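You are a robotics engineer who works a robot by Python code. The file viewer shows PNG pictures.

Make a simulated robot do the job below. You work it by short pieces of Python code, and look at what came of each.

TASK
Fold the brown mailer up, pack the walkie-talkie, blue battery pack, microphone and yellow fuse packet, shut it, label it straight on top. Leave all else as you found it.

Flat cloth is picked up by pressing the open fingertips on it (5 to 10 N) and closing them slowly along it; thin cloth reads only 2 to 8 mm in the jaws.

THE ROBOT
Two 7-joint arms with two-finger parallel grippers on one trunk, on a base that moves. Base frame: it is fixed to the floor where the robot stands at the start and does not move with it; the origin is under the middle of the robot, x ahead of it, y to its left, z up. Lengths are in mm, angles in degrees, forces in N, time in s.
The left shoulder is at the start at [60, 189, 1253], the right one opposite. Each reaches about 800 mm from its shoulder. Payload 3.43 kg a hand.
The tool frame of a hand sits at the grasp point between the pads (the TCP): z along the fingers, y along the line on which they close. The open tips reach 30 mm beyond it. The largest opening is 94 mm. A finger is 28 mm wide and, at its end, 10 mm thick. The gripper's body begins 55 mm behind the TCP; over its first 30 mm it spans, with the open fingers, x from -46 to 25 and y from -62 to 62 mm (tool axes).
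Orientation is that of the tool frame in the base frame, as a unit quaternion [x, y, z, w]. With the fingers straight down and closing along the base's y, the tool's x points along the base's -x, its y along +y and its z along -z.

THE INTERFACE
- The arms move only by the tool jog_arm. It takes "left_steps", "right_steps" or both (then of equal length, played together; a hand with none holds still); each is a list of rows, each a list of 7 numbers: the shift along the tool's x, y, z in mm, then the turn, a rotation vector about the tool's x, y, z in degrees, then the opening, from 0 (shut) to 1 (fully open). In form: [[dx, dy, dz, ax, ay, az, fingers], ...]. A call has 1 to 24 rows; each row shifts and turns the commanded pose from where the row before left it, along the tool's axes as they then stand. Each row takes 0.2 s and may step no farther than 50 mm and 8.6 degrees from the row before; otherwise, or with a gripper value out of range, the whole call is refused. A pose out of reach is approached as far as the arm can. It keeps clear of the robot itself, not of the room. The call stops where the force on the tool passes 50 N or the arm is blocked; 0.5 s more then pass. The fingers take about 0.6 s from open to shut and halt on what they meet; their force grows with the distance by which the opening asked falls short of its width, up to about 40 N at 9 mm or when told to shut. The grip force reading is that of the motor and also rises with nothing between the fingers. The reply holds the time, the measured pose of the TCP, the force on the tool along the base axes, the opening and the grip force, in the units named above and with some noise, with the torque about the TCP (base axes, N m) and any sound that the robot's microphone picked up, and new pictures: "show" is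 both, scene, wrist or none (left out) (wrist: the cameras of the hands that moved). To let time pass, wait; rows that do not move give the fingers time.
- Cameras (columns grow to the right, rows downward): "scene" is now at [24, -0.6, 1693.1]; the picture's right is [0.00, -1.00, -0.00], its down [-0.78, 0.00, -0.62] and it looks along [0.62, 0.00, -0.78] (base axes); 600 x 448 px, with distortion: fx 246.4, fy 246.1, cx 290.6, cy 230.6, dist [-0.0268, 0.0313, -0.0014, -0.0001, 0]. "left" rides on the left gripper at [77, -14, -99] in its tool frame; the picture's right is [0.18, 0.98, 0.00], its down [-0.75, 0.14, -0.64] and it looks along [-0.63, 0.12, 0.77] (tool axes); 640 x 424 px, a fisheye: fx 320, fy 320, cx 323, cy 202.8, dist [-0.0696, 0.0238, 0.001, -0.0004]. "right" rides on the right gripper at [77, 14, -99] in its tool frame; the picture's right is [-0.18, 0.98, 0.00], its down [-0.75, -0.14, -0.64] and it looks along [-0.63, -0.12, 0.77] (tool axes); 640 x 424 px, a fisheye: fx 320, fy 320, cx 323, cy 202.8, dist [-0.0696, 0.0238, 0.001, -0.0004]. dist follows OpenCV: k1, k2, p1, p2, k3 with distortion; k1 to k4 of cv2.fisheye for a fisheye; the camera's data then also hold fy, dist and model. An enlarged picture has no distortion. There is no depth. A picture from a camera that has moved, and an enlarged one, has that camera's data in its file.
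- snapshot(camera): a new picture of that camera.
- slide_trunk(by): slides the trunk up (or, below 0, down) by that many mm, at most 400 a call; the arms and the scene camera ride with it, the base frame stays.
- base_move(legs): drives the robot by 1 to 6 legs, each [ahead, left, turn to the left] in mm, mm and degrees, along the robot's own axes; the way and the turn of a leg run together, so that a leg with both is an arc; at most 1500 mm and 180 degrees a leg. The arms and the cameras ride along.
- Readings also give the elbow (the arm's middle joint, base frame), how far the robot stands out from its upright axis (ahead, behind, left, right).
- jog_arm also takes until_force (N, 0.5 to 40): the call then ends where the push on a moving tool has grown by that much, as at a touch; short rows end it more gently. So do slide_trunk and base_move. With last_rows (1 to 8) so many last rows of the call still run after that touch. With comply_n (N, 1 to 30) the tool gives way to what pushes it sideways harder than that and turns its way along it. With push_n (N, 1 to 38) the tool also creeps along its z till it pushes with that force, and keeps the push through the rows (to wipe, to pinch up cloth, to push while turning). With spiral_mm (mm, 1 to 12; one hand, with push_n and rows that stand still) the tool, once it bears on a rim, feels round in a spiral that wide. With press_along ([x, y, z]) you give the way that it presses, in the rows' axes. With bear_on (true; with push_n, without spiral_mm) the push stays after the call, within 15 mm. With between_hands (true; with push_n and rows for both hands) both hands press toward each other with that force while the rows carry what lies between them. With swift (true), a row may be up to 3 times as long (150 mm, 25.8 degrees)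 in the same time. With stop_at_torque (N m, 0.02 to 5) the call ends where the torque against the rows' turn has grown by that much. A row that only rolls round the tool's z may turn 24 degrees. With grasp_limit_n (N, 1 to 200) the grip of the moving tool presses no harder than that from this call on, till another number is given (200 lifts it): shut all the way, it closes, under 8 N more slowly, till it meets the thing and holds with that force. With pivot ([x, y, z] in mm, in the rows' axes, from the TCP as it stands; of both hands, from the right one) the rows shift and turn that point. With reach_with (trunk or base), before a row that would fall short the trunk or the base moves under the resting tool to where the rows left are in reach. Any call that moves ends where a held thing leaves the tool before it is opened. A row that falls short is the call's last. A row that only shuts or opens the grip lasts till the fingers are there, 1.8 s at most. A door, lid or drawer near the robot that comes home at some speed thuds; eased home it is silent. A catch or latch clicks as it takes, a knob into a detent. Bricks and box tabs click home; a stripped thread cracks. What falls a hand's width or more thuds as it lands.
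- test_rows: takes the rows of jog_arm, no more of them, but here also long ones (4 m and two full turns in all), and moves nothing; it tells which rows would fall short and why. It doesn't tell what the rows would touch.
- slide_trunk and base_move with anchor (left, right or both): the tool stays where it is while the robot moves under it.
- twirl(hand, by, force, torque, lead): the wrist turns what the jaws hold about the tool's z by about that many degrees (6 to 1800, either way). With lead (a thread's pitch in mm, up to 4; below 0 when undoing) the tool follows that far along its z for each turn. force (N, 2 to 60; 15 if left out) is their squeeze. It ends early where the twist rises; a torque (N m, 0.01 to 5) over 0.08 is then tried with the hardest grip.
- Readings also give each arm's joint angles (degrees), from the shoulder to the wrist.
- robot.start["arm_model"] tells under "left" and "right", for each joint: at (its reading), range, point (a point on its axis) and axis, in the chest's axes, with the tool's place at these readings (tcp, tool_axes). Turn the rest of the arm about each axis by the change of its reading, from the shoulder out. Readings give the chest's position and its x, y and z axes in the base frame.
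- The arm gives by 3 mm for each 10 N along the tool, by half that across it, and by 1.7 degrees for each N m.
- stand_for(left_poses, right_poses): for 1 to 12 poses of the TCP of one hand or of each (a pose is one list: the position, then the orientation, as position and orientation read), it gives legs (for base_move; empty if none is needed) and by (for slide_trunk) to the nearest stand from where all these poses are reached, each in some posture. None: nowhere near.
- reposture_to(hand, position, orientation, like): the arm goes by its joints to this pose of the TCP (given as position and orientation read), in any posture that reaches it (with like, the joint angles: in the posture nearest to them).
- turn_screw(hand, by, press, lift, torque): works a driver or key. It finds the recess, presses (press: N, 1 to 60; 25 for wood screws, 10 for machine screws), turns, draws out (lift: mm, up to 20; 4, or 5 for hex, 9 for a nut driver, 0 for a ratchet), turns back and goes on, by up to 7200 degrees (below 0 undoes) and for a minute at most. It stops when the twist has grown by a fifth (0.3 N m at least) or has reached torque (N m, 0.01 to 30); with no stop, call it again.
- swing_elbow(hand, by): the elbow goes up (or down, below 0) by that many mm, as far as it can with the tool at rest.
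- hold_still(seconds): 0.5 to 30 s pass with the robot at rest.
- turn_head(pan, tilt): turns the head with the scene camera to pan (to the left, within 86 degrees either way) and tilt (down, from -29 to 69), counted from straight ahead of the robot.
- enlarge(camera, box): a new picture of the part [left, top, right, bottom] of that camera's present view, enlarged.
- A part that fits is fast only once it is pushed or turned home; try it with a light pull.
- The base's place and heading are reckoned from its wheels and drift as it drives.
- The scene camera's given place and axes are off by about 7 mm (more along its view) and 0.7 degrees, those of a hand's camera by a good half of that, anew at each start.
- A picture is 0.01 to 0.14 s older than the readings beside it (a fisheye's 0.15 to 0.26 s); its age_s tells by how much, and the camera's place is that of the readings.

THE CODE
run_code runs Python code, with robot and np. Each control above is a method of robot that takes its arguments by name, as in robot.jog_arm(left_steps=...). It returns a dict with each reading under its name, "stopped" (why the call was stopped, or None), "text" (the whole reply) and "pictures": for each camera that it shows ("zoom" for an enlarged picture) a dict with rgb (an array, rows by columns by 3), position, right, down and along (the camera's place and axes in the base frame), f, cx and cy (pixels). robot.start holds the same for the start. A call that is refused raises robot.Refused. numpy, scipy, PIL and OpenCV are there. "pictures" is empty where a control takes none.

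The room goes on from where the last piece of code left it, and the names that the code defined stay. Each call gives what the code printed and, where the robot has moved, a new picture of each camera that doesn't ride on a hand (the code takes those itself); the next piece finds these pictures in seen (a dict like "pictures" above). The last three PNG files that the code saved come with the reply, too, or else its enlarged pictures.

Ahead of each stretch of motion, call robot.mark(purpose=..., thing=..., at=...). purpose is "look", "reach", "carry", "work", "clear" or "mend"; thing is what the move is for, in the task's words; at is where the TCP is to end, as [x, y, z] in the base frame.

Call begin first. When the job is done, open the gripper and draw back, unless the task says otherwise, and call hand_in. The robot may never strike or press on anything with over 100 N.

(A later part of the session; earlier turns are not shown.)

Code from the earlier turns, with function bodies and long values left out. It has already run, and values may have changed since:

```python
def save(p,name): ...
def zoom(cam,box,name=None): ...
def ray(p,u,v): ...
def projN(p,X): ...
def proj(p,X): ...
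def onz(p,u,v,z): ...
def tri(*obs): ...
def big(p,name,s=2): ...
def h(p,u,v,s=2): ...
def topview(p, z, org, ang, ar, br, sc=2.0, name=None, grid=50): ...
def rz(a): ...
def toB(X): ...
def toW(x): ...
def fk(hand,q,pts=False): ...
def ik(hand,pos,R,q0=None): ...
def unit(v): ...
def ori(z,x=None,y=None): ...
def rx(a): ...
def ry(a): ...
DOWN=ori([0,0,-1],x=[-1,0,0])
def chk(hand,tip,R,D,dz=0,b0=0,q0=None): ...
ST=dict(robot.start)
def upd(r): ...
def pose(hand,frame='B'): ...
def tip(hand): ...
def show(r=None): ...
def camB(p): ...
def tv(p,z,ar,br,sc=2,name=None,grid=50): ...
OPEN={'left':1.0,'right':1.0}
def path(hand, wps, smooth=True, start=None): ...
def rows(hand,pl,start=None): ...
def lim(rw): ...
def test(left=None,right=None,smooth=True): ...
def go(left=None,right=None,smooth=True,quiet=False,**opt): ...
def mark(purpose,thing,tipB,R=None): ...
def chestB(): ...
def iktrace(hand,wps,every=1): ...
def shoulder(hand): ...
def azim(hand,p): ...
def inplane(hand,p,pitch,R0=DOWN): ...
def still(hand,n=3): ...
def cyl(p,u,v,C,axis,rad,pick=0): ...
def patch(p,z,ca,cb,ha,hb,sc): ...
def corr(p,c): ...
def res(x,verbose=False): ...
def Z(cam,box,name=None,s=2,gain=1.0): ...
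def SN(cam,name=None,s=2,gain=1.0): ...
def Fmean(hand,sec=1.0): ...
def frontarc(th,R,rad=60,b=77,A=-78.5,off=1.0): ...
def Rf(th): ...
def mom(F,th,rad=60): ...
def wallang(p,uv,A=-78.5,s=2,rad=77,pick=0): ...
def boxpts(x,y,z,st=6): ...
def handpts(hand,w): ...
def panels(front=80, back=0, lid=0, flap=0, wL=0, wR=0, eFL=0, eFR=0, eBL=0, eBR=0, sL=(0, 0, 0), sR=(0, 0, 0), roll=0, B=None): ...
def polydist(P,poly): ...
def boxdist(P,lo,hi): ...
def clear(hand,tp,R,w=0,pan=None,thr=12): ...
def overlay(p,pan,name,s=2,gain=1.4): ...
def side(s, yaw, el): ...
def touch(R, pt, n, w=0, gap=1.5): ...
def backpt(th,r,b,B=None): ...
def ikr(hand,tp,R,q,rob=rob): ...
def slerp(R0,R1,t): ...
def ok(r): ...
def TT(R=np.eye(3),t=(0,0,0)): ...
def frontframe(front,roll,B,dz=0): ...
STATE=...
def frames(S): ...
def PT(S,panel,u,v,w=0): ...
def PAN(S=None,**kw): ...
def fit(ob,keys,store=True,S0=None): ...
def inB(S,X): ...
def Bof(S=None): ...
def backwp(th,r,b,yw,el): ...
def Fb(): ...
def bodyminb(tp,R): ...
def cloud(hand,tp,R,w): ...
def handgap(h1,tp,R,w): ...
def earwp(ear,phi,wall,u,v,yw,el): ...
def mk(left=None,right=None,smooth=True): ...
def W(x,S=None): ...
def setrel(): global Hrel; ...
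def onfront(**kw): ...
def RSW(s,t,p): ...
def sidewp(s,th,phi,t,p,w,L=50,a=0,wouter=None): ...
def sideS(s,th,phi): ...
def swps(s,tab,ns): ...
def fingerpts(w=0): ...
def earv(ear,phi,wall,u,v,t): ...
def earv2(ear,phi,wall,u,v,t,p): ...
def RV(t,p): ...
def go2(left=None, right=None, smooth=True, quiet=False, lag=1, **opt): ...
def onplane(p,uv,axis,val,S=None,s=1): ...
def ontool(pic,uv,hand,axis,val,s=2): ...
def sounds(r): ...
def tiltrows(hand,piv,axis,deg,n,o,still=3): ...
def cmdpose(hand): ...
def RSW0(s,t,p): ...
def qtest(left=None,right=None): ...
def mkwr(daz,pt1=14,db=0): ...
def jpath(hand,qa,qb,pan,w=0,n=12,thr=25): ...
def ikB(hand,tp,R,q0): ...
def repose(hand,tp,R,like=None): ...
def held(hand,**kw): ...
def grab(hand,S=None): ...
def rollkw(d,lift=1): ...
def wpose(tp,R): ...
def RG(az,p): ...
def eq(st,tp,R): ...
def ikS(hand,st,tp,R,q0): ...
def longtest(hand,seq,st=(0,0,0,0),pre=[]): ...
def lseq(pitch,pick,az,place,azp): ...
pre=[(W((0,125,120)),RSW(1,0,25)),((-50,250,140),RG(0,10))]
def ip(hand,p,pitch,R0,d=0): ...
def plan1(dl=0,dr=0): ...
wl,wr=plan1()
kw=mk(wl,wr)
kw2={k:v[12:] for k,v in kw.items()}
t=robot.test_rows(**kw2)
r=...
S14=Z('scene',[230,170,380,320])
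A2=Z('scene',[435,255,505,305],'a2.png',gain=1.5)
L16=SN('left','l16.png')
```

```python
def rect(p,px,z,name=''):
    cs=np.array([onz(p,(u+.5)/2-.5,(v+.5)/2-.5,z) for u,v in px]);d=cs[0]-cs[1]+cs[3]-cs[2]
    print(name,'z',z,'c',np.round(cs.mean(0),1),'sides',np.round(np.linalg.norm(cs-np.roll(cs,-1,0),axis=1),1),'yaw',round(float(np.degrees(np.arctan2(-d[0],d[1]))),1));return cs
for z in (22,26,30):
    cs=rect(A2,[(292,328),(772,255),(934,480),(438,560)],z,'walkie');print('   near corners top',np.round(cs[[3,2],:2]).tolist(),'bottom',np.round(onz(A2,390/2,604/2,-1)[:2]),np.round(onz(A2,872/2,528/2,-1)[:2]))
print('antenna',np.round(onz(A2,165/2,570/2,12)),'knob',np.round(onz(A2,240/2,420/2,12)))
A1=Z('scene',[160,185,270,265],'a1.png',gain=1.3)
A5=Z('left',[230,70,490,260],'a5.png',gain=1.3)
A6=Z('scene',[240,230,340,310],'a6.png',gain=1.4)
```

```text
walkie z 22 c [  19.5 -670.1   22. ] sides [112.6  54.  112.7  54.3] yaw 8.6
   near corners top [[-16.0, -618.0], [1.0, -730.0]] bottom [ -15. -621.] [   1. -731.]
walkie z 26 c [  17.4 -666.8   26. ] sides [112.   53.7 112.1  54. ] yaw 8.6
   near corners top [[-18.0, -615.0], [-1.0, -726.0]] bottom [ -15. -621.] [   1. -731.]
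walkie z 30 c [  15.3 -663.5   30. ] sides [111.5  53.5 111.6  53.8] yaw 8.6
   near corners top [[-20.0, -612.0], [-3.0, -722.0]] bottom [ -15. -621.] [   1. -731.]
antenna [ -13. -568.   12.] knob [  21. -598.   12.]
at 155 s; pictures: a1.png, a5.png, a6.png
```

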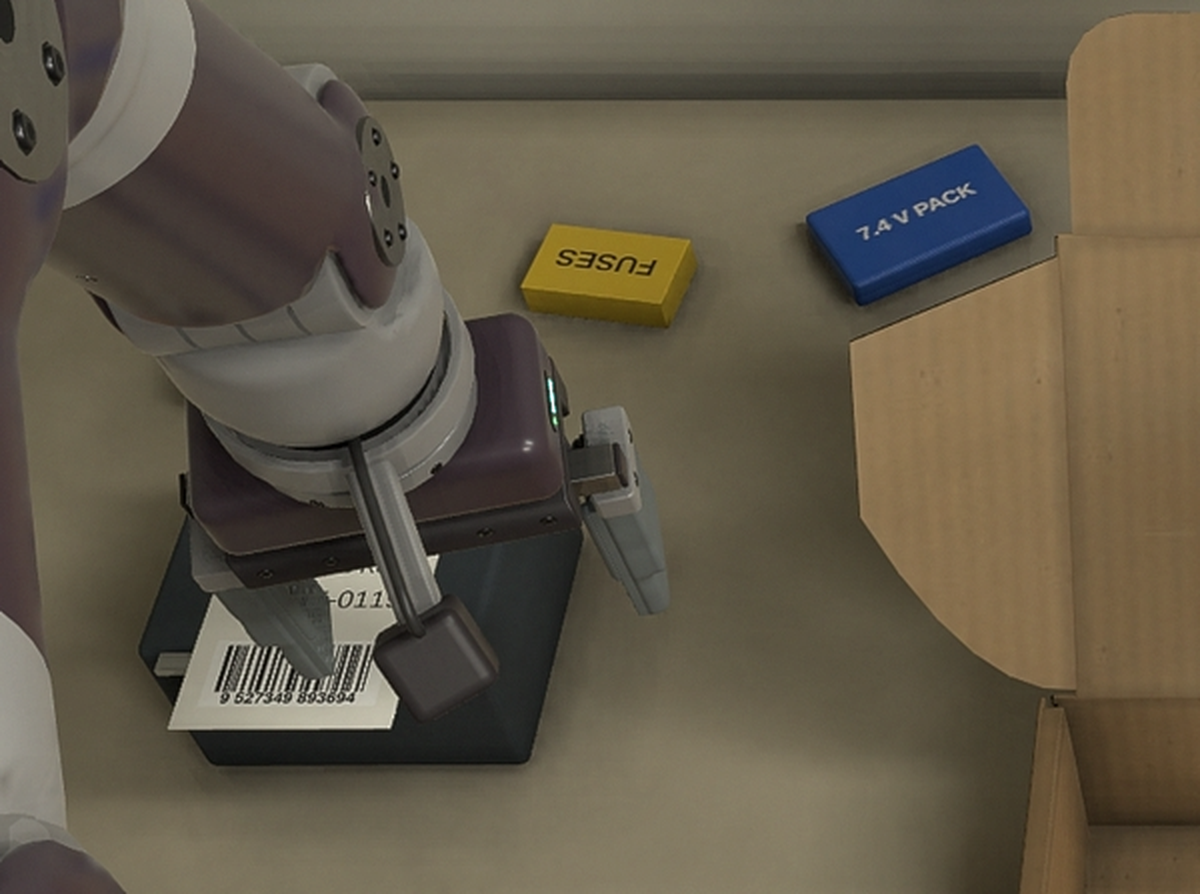

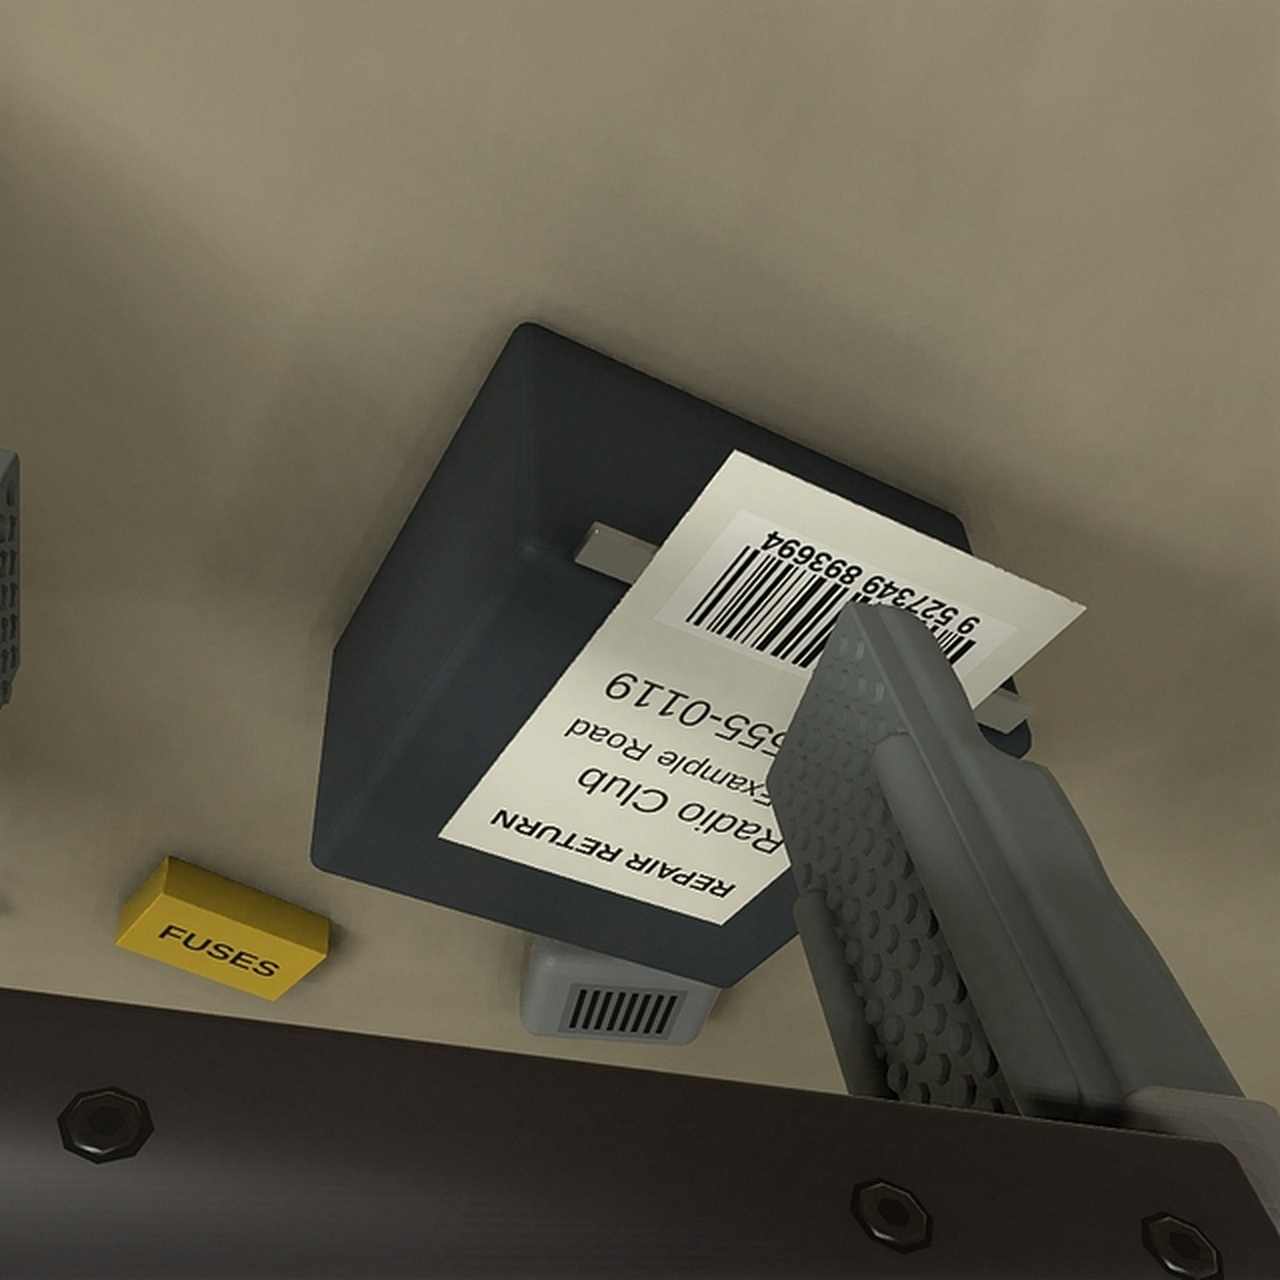

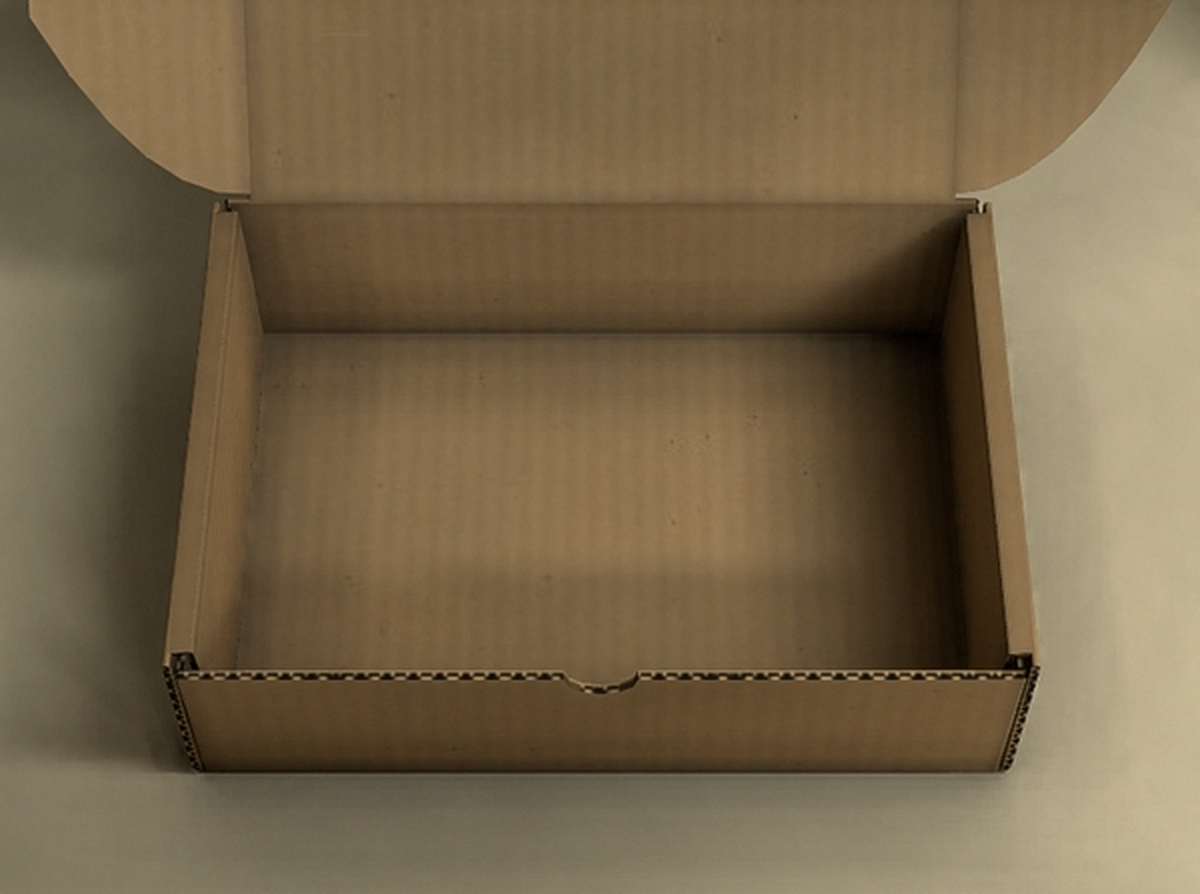

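```python
def H(p,u,v): return (p,(u+.5)/2-.5,(v+.5)/2-.5)
FU=[]
for a,b in [((553,224),(277,1000)),((691,239),(117,944)),((663,304),(163,891)),((521,288),(326,955))]:
    X,e=tri(H(A1,*a),H(A5,*b));FU.append(X);print('fuse',np.round(X,1),np.round(e,1))
LB=[]
for a,b in [((168,729),(1086,607)),((392,728),(734,450))]:
    X,e=tri(H(A1,*a),H(A5,*b));LB.append(X);print('label',np.round(X,1),np.round(e,1))
rect(A5,[(722,925),(439,837),(734,450),(1086,607)],76,'label')
rect(A1,[(553,224),(691,239),(663,304),(521,288)],19,'fuses')
rect(A1,[(805,217),(978,143),(1033,212),(858,288)],14,'bat')
print('bat bottom',np.round(onz(*H(A1,862,306),-1)),np.round(onz(*H(A1,1032,231),-1)),np.round(onz(*H(A1,858,288),14)),np.round(onz(*H(A1,1033,212),14)))
ob=[(A6,(263,332),'base',80.3,120,1),(A6,(943,334),'base',80.3,-120,1),(A6,(163,667),'outL',-82,78.5,-1),(A6,(1041,666),'outR',-82,-78.5,-1),(A6,(214,206),'outL',82,78.5,-1),(A6,(992,205),'outR',82,-78.5,-1),
(A6,(195,771),'base',-82,128.5,-1),(A6,(1011,771),'base',-82,-128.5,-1),(A6,(176,676),'front',-77.3,125.5,0),(A6,(1030,674),'front',-77.3,-125.5,0),(A6,(250,202),'lid',0,117),(A6,(956,202),'lid',0,-117),
(A1,(1057,237),'lid',160,117),(A1,(850,343),'wL',130,68),(A1,(861,519),'wL',68,68),(L16,(171,480),'wL',130,68),(L16,(219,283),'wL',68,68),(L16,(37,498),'lid',160,117)]
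fit(ob,['a','b','yaw','front','back','lid','wL'])
pre_cam=dict(A1=A1,A2=A2,A6=A6,S14=S14)
mark('reach','walkie-talkie and blue battery pack',tip('right')+[190,0,0],pose('right')[1])
r=upd(robot.base_move(legs=[[190,0,0]]));show(r);print(r['robot x, y, heading'],toB(np.r_[r['robot x, y, heading'][:2],0]))
B1=Z('scene',[130,220,260,320],'b1.png',gain=1.3);B2=SN('left','b2.png',gain=1.2);B3=SN('right','b3.png',gain=1.2)
```

```text
fuse [411.3 358.1  16.4] [3.3 3.3]
fuse [407.4 299.1  11.7] [3.1 3.1]
fuse [370.7 305.1  10.4] [3.1 3.1]
fuse [370.4 362.   19.6] [2.7 2.7]
label [108.9 409.1  81.5] [1.1 1.1]
label [104.1 331.9  88.5] [1.9 1.9]
label z 76 c [170.1 378.4  76. ] sides [ 75.6 114.   74.9 114.4] yaw -0.6
fuses z 19 c [384.1 326.1  19. ] sides [60.9 37.9 61.4 37.8] yaw -9.0
bat z 14 c [417.  199.4  14. ] sides [83.1 51.1 82.5 50.5] yaw 32.6
bat bottom [377. 222.  -1.] [421. 153.  -1.] [374. 220.  14.] [418. 151.  14.]
{'a': 34.5, 'b': -11.4, 'yaw': -0.1, 'front': 87.2, 'back': 89.9, 'lid': -38.4, 'wL': 9.4} res [1.5 1.5 1.4 1.3 0.3 1.4 1.7 1.  0.4 0.5 2.4 1.9 1.5 4.4 1.  0.7 1.9 1.6]
left tip [296.9 288.8 140.9] z [0.21, 0.06, -0.98] F [-0.4 -1.1  0.4] T [0.01, 0.01, 0.03] w 93.6 0.0 q [12.0, 47.0, 2.0, 97.0, -2.0, 21.0, 4.0]
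right tip [   9.1 -632.7  110.4] z [0.0, 0.0, -1.0] F [ 0.3 -0.4 -1. ] T [0.03, -0.02, -0.02] w 80.1 0.1 q [67.0, 47.0, 19.0, 74.0, 0.0, 40.0, 15.0]
t 157.2
[384.2, 144.1, 16.1] [-241.8   -5.8 -862. ]
at 157 s; pictures: scene, b1.png, b2.png, b3.png
```

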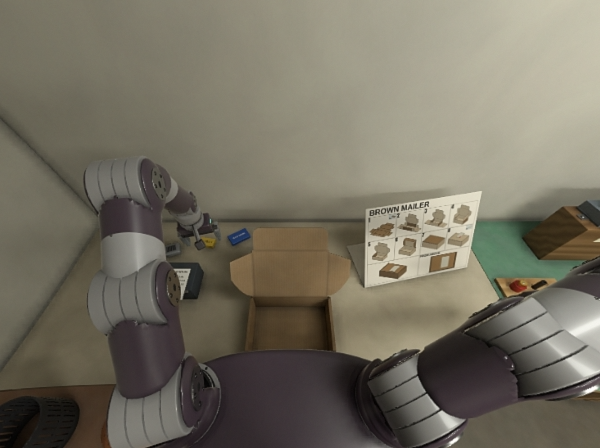

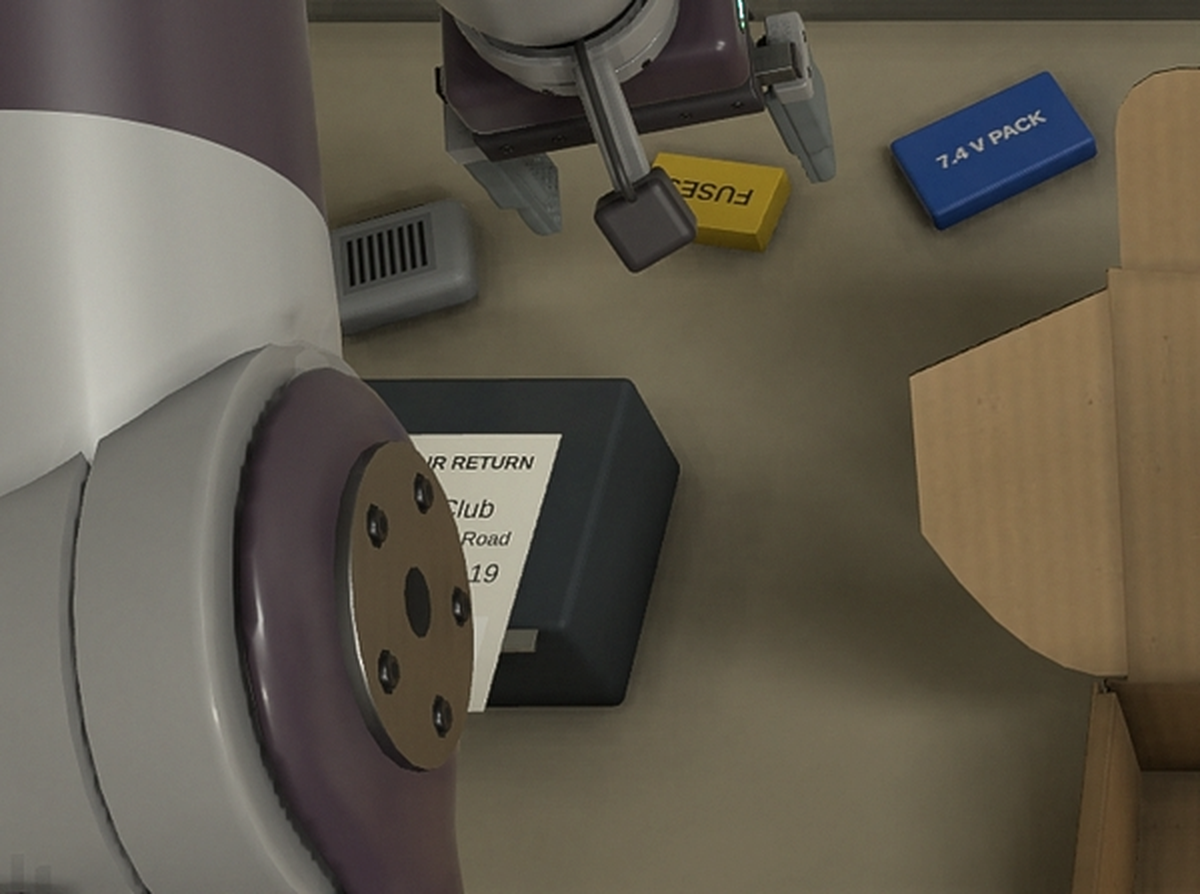

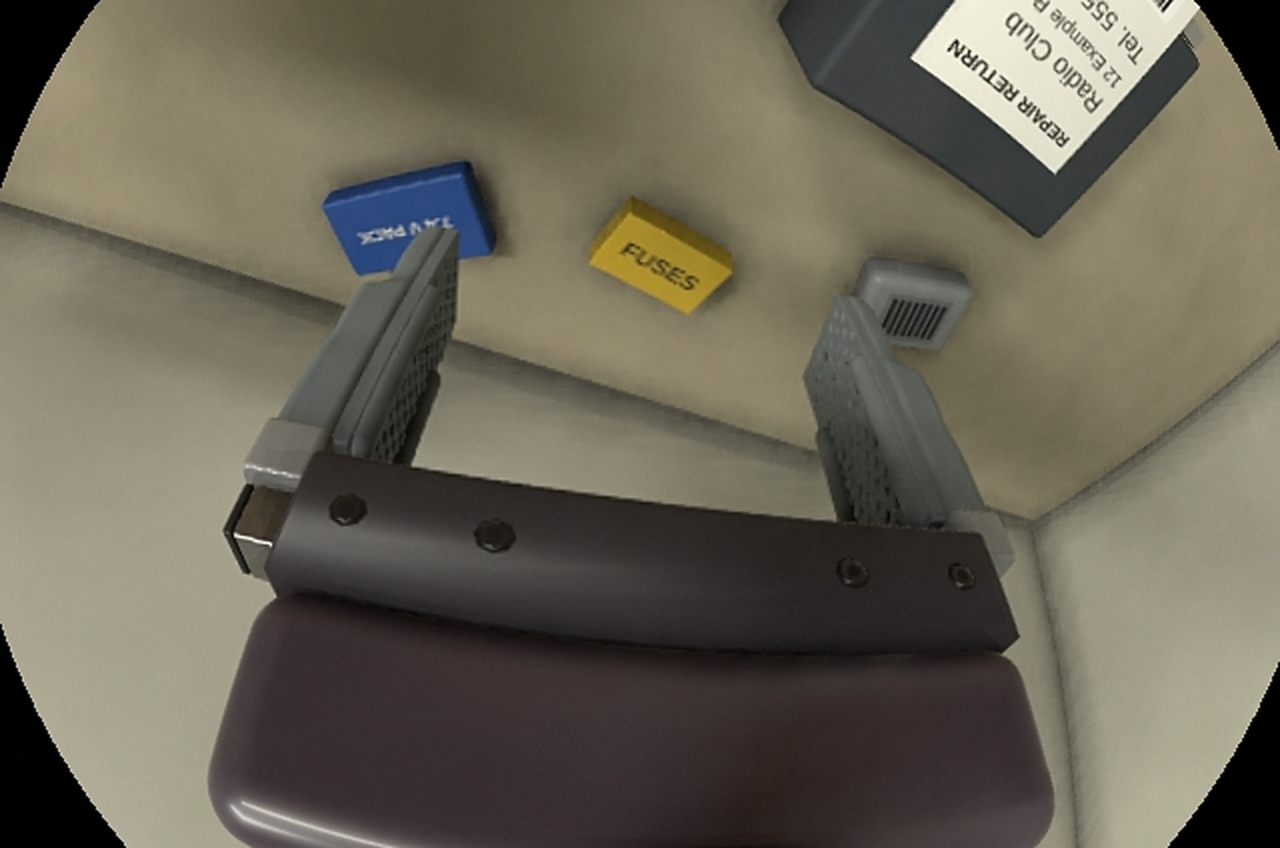

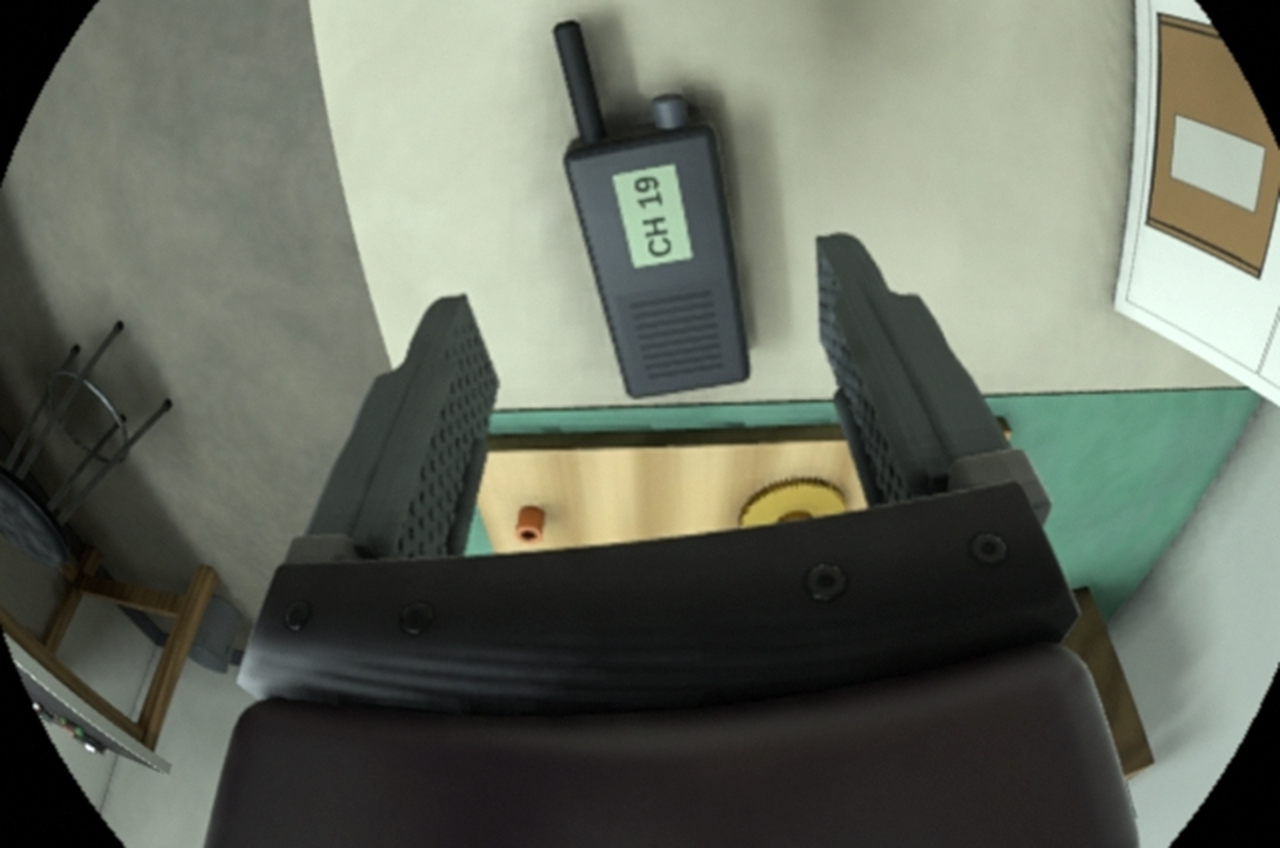

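```python
C1=Z('right',[255,0,405,210],'c1.png',gain=1.3)
C2=Z('left',[150,60,390,180],'c2.png',gain=1.3)
C3=Z('scene',[235,280,350,365],'c3.png',gain=1.4)
rect(B1,[(889,145),(1048,69),(1099,138),(937,215)],14,'bat scene')
for z in (22,26,30): rect(B3,[(563,155),(631,399),(751,379),(717,124)],z,'walkie')
print(np.round(onz(*H(B1,765,251),-1),1),np.round(onz(*H(A1,669,327),-1),1),np.round(onz(*H(B1,622,706),-1),1),np.round(onz(*H(A1,528,764),-1),1))
```

```text
bat scene z 14 c [414.7 200.7  14. ] sides [83.4 51.1 82.8 49.5] yaw 32.6
walkie z 22 c [  13.9 -670.6   22. ] sides [114.8  53.7 114.9  55.2] yaw 8.3
walkie z 26 c [  13.9 -668.5   26. ] sides [112.7  52.7 112.8  54.2] yaw 8.3
walkie z 30 c [  13.8 -666.3   30. ] sides [110.6  51.7 110.7  53.2] yaw 8.3
[363.2 302.4  -1. ] [366.1 301.5  -1. ] [143.7 318.2  -1. ] [146.9 317.   -1. ]
at 157 s; pictures: c1.png, c2.png, c3.png
```

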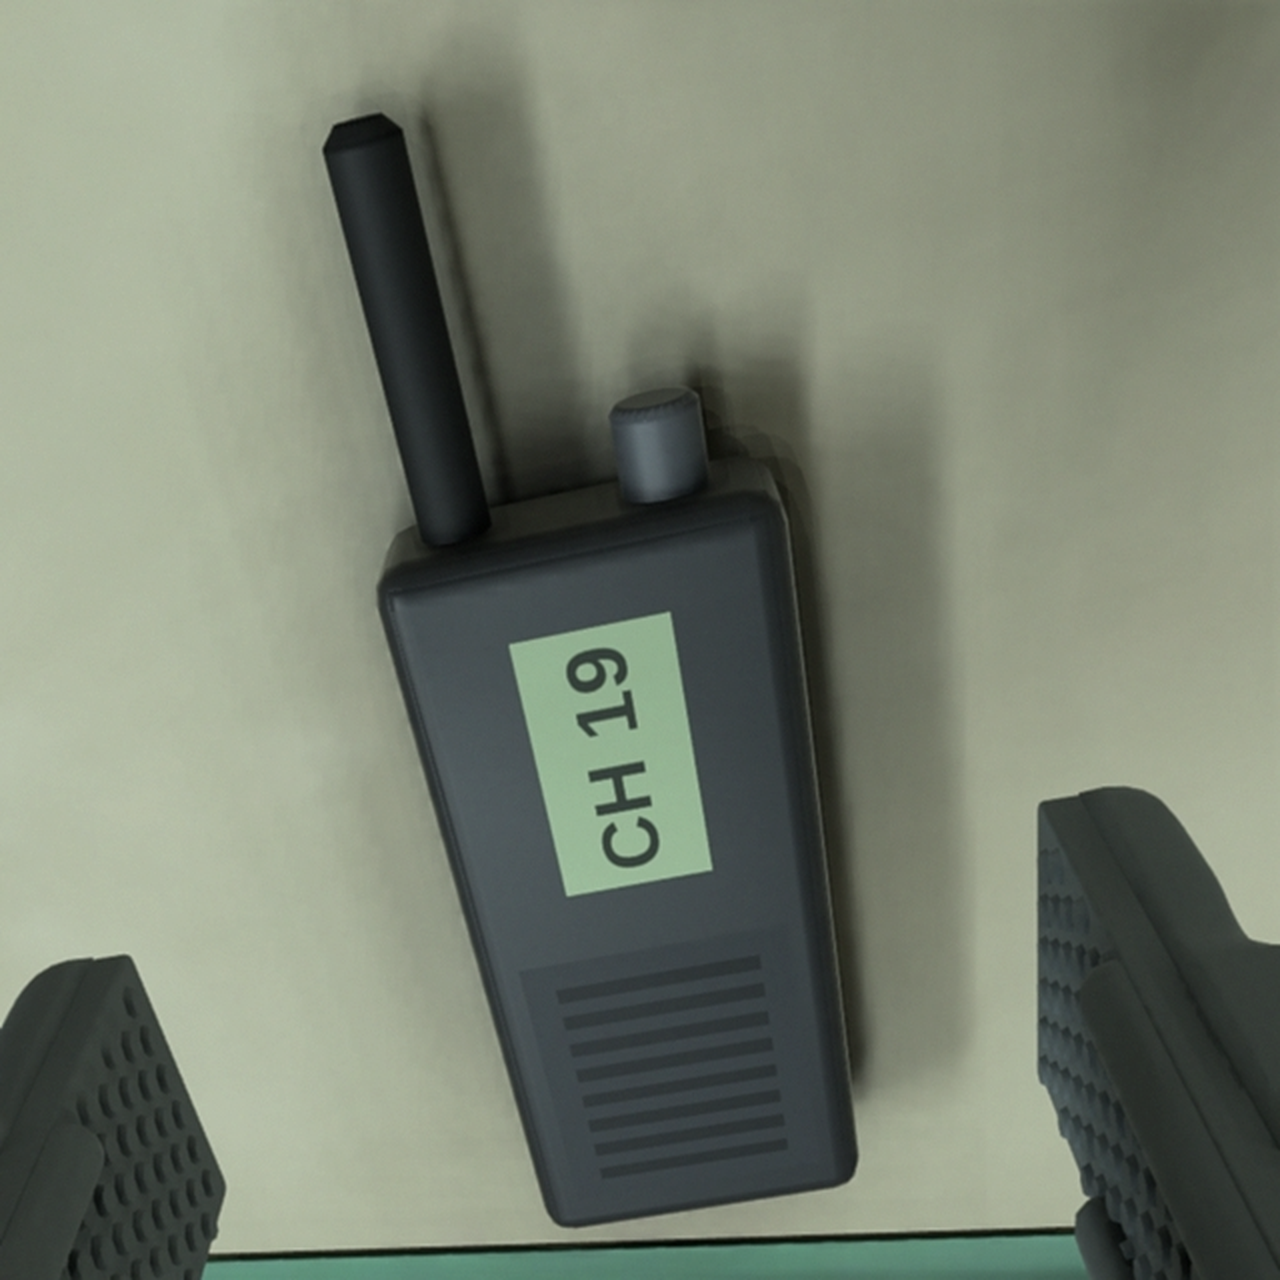

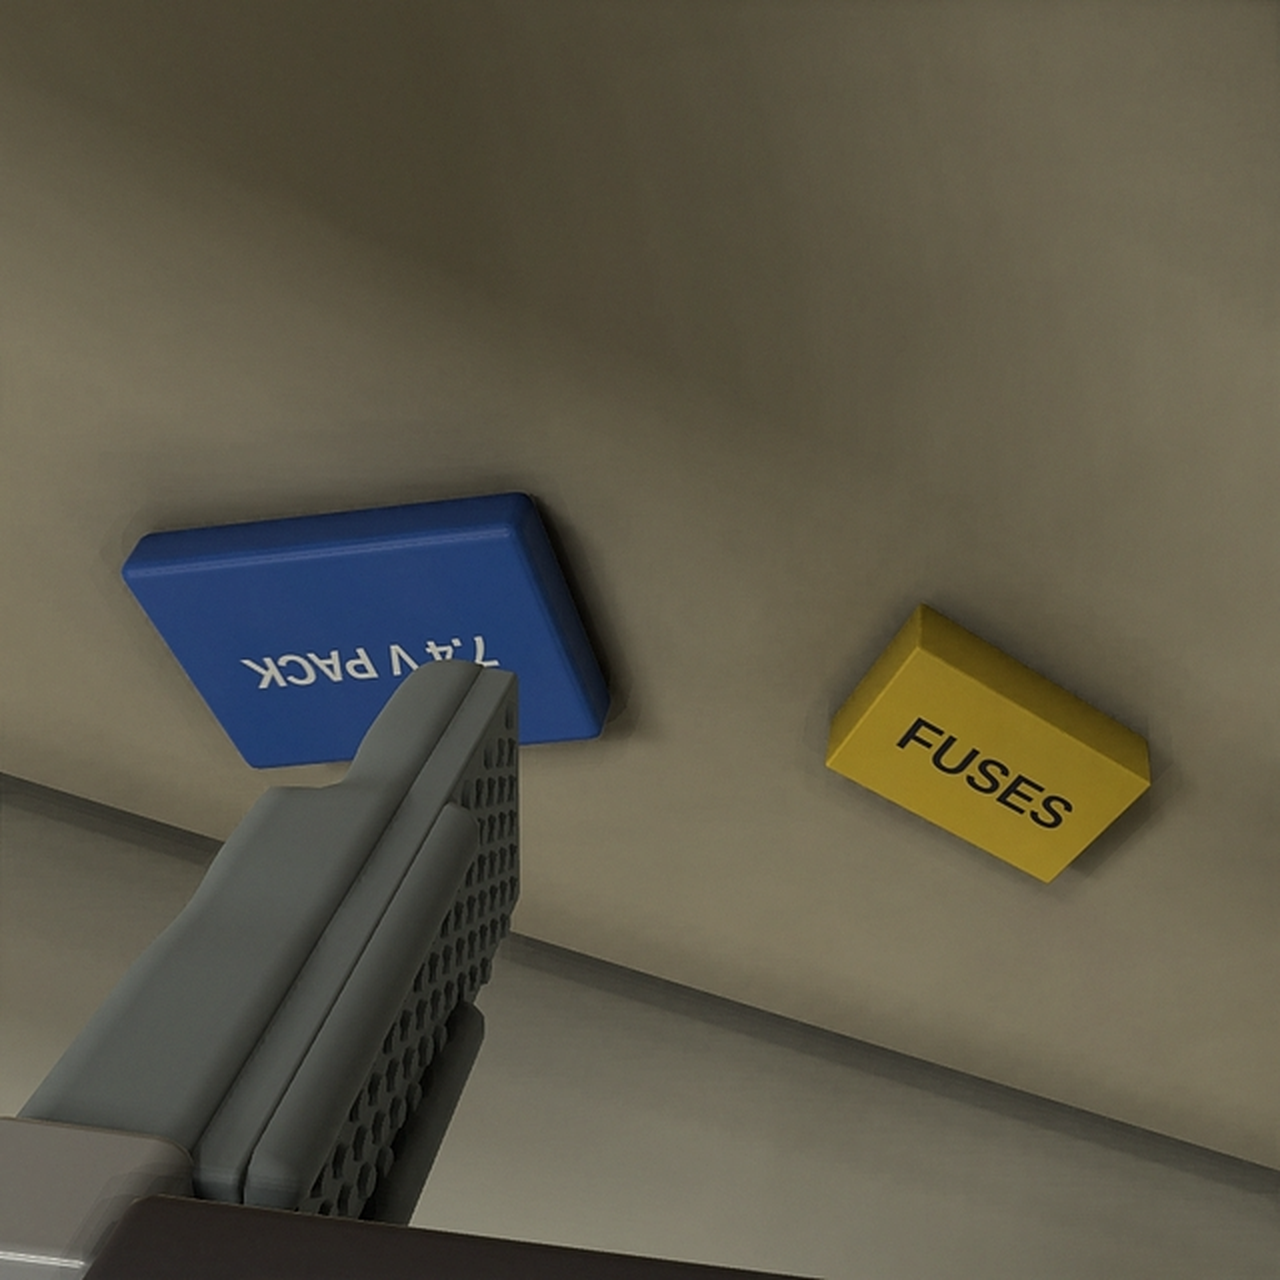

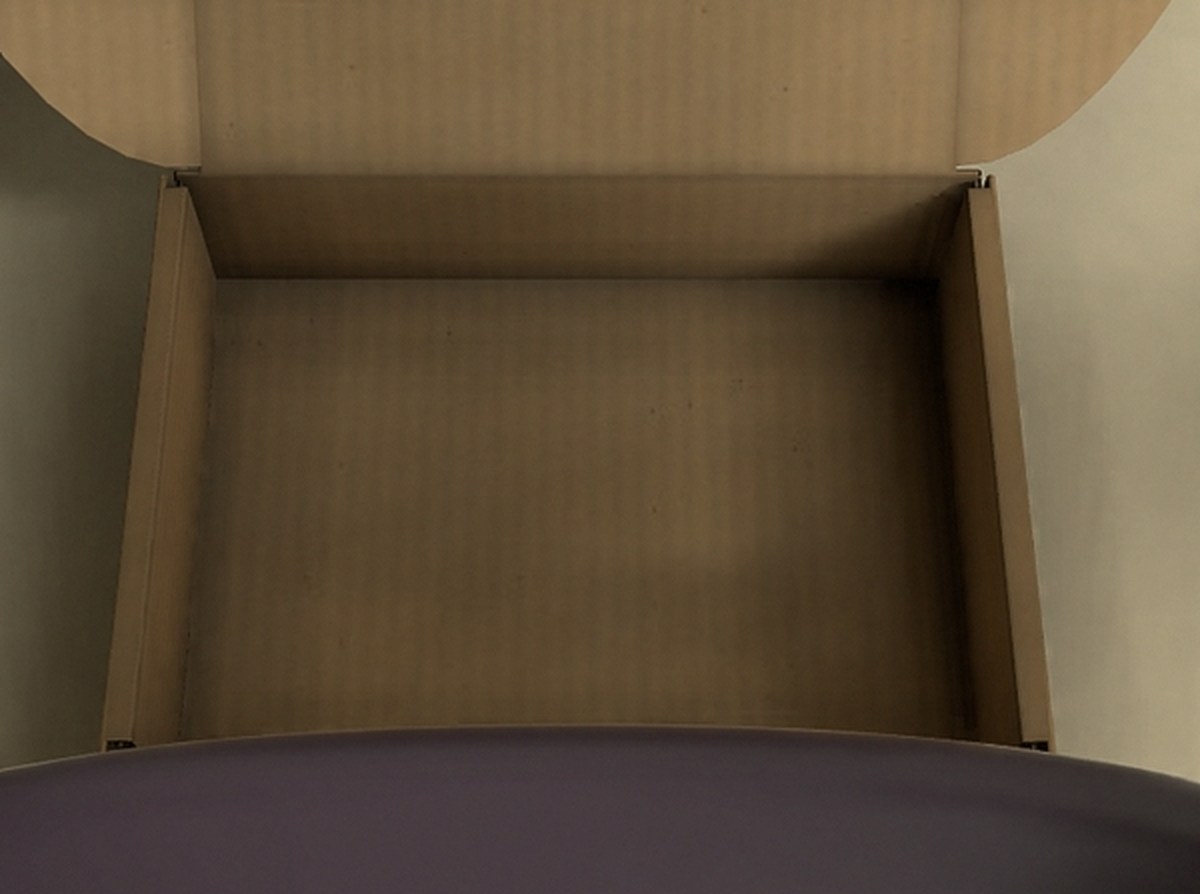

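```python
ob=[(C3,(216,277),'base',80.3,120,1),(C3,(938,280),'base',80.3,-120,1),(C3,(160,178),'outL',82,78.5,-1),(C3,(995,177),'outR',82,-78.5,-1),(C3,(202,174),'lid',0,117),(C3,(957,174),'lid',0,-117),(C3,(107,741),'rimL',-79,0,-1),(C3,(1049,741),'rimR',-79,0,-1)]
fit(ob,['a','b','yaw'])
for z in (13,15,17): rect(C2,[(604,738),(254,771),(120,570),(514,527)],z,'bat')
for z in (17,19): rect(C2,[(1047,883),(825,764),(917,645),(1151,781)],z,'fuses')
print('antenna',np.round(onz(*H(C1,360,120),15),1),'knob',np.round(onz(*H(C1,655,400),15),1))
c0=np.array([*toB(np.r_[ST['robot x, y, heading'][:2],0])[:2],0])
RWk=rz(8.3-90)@DOWN;pw=np.array([13.9,-667.5,6])
RB_=RG(32.6,13);pb=np.array([415,204,6.5])
wr=[(pw+[0,3,50],RWk,76/94,3),(pw,RWk,74/94,4)]
wl=[(pb+[-25,8,85],RG(28,13),1,4),(pb+[-4,0,38],RB_,1,3)]
print(qtest(wl,wr))
for p,R,o in path('left',wl): print(np.round(p+30*R[:,2]),clear('left',p+30*R[:,2],R,o*94,PAN(),thr=30))
iktrace('left',wl+[(pb,RB_,1,2)],2)
```

```text
{'a': 32.7, 'b': -10.1, 'yaw': -0.5} res [0.  0.7 1.5 0.6 1.6 1.9 0.6 0.9]
bat z 13 c [414.9 204.8  13. ] sides [82.9 51.3 81.8 50.8] yaw 32.3
bat z 15 c [413.1 205.2  15. ] sides [82.2 50.9 81.1 50.3] yaw 32.3
bat z 17 c [411.3 205.5  17. ] sides [81.5 50.5 80.4 49.9] yaw 32.3
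fuses z 17 c [383.3 331.6  17. ] sides [61.  37.3 60.8 38.3] yaw -9.9
fuses z 19 c [381.8 330.9  19. ] sides [60.5 37.  60.2 37.9] yaw -9.9
antenna [ -17.1 -569.3   15. ] knob [  16.5 -600.4   15. ]
(True, {'left_steps': (7, (42.9, 3.5)), 'right_steps': (7, (24.7, 0.1))}, 'every row is in reach')
[328. 262. 130.] {}
[355. 238. 118.] {}
[376. 221. 105.] {}
[390. 212.  92.] {}
[400. 208.  77.] {}
[408. 205.  61.] {}
[411. 204.  45.] {}
1 [ 7.4 53.2  0.6 89.5 -6.  24.3 15.1] 0.0
3 [ 1.6 64.5 -2.5 74.7 -9.6 31.8 30.4] 0.0
5 [ -0.3  73.7  -4.7  63.5 -10.7  36.6  37.7] 0.0
7 [ -1.   82.1  -6.2  54.2 -11.2  39.6  41.4] 0.0
9 [ -1.   90.4  -7.3  45.9 -10.9  40.8  41. ] 0.0
at 157 s; pictures: scene
```

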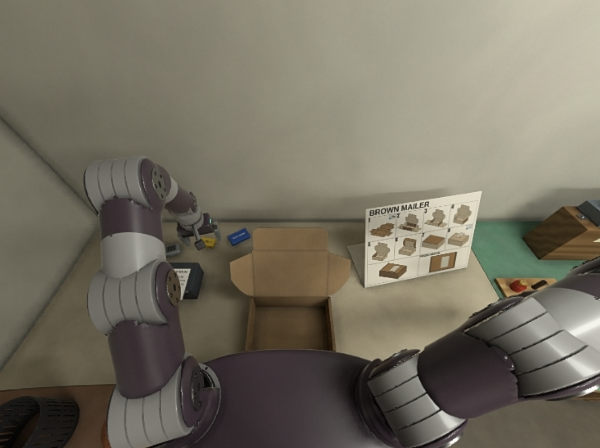

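```python
mark('reach','walkie-talkie',pw,RWk)
r=go(left=wl,right=wr)
C2=Z('left',[170,40,470,240],'c2.png',gain=1.3);C1=SN('right','c1.png')
```

```text
left joints allow a turn about the tool's z of : [210.0, -130.0]
right joints allow a turn about the tool's z of : [150.0, -180.0]
left tip [411.2 204.7  43.6] z [0.19, 0.12, -0.97] F [ 0.5 -1.3  0.7] T [0.02, 0.03, -0.04] w 93.6 0.0 q [-1.0, 80.0, -5.0, 55.0, -11.0, 39.0, 41.0]
right tip [  13.9 -665.9    6.5] z [0.0, 0.0, -1.0] F [ 0.6 -0.4  0.2] T [0.0, 0.01, 0.01] w 74.2 0.1 q [68.0, 69.0, 16.0, 56.0, 0.0, 40.0, 14.0]
t 159.6
at 160 s; pictures: scene, c2.png, c1.png
```

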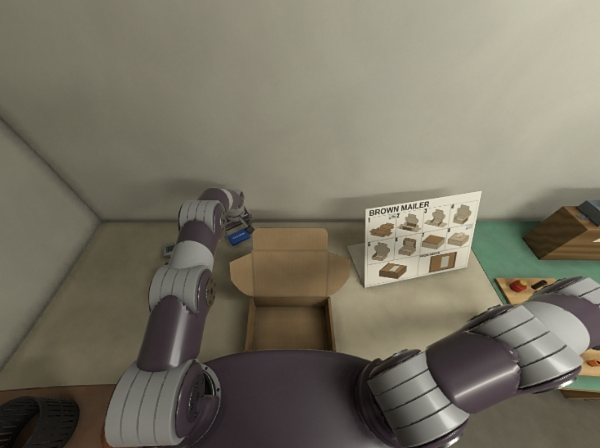

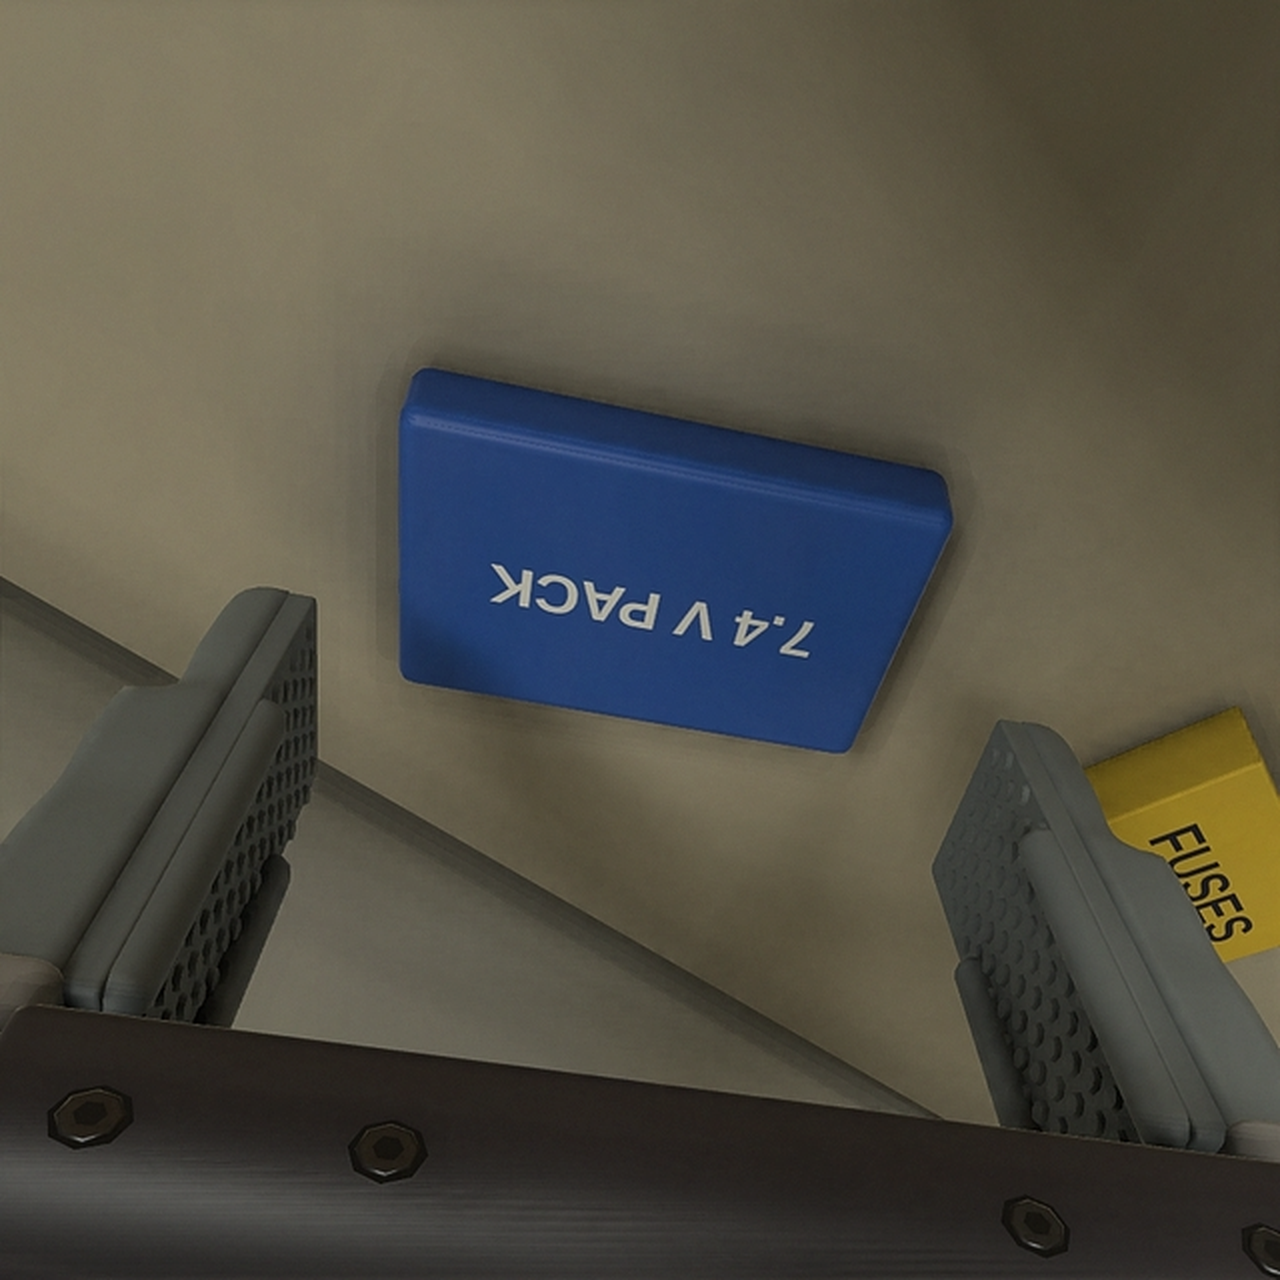

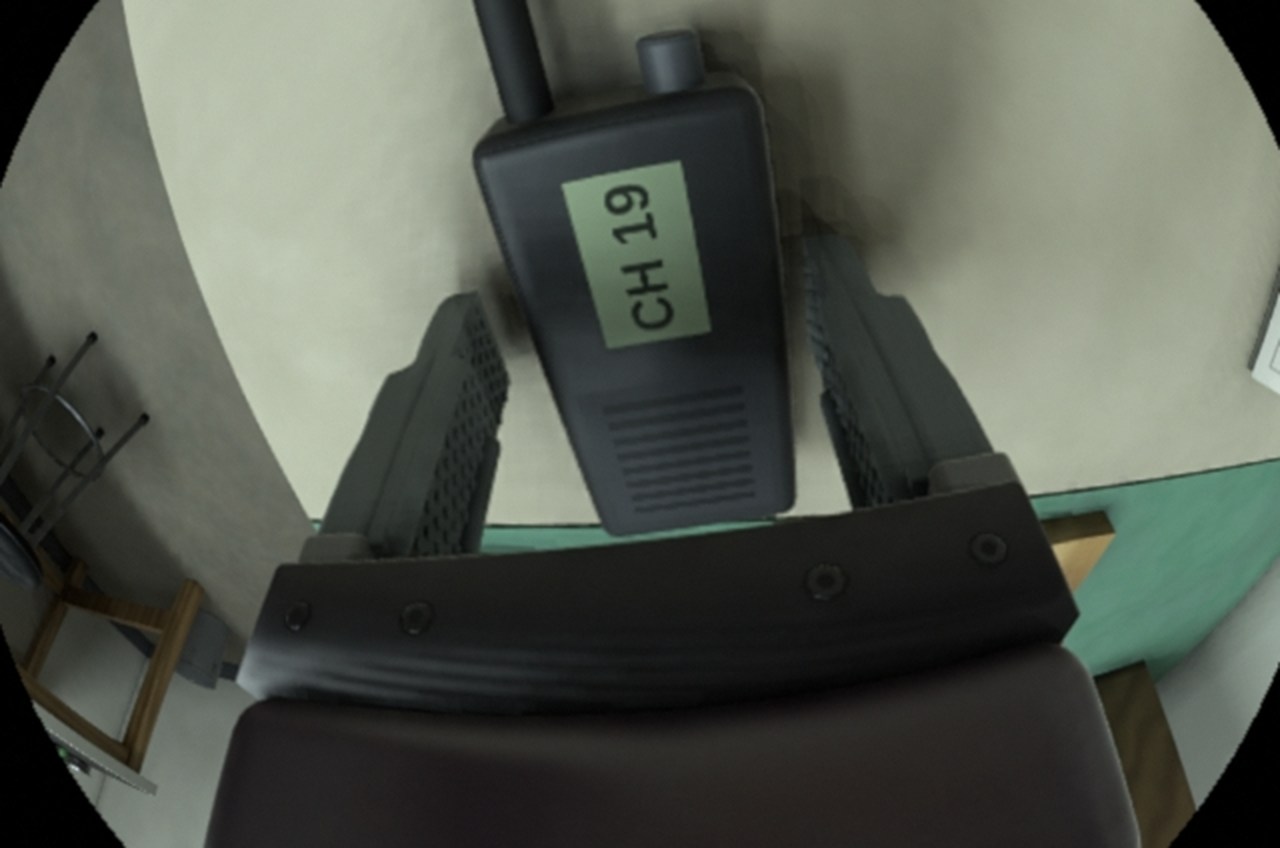

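```python
for z in (13,15,17): cs=rect(C2,[(848,755),(399,682),(401,408),(957,521)],z,'bat')
print('bottom',np.round(onz(*H(C2,417,366),-1),1),np.round(onz(*H(C2,945,472),-1),1),'top15',np.round(onz(*H(C2,401,408),15),1),np.round(onz(*H(C2,957,521),15),1))
print('finger tips',ontool(C2,(317,597),'left',2,30),ontool(C2,(1001,720),'left',2,30))
rect(C1,[(470,152),(606,537),(797,510),(760,82)],27,'walkie')
pl_w=W((-30,-47,9.5));RWp=rz(STATE['yaw']-90)@DOWN
wrc=[(pw+[0,8,45],RWk,0,2),(np.array([12,-590,115.]),rz(-83)@DOWN,0,3),(np.array([5,-300,135.]),rz(-87)@DOWN,0,7),(pl_w+[0,-15,118],RWp,0,6),(pl_w+[0,0,82],RWp,0,2)]
OPEN['right']=0;print(qtest(right=wrc+[(pl_w,RWp,0,4)]));iktrace('right',wrc+[(pl_w,RWp,0,4)],3);OPEN['right']=74/94
```

```text
bat z 13 c [415.2 205.   13. ] sides [82.  50.9 81.5 50. ] yaw 32.2
bat z 15 c [414. 204.  15.] sides [80.9 50.2 80.4 49.3] yaw 32.2
bat z 17 c [412.9 203.   17. ] sides [79.8 49.5 79.3 48.6] yaw 32.2
bottom [416.6 157.6  -1. ] [372.8 226.7  -1. ] top15 [414.2 156.7  15. ] [371.7 225.   15. ]
finger tips [ 10.6 -48.5  30. ] [ 9.8 47.  30. ]
walkie z 27 c [  17.  -666.4   27. ] sides [109.6  52.9 111.5  52.5] yaw 8.3
(True, {'right_steps': (24, (46.5, 0.6))}, 'every row is in reach')
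1 [67.6 65.6 16.1 57.9 -0.  40.3 14.4] 0.0
4 [65.6 46.8 20.9 75.1 -0.  37.2 17.2] 0.0
7 [59.6 28.6 29.1 96.7 -0.1 25.6 24.7] 0.0
10 [ 45.7  12.5  36.9 118.4  -0.2  12.1  40.5] 0.0
13 [ 18.7   2.9  43.  130.9  -1.1   3.2  70.1] 0.0
16 [-21.1   0.8  46.8 128.2  -0.8   4.2 111.4] 0.0
19 [-35.9   7.2  47.3 120.6  -0.6   4.9 127.1] 0.0
22 [-36.8  19.6  52.5 112.2   0.7  -4.2 126.7] 0.0
at 160 s; pictures: scene
```

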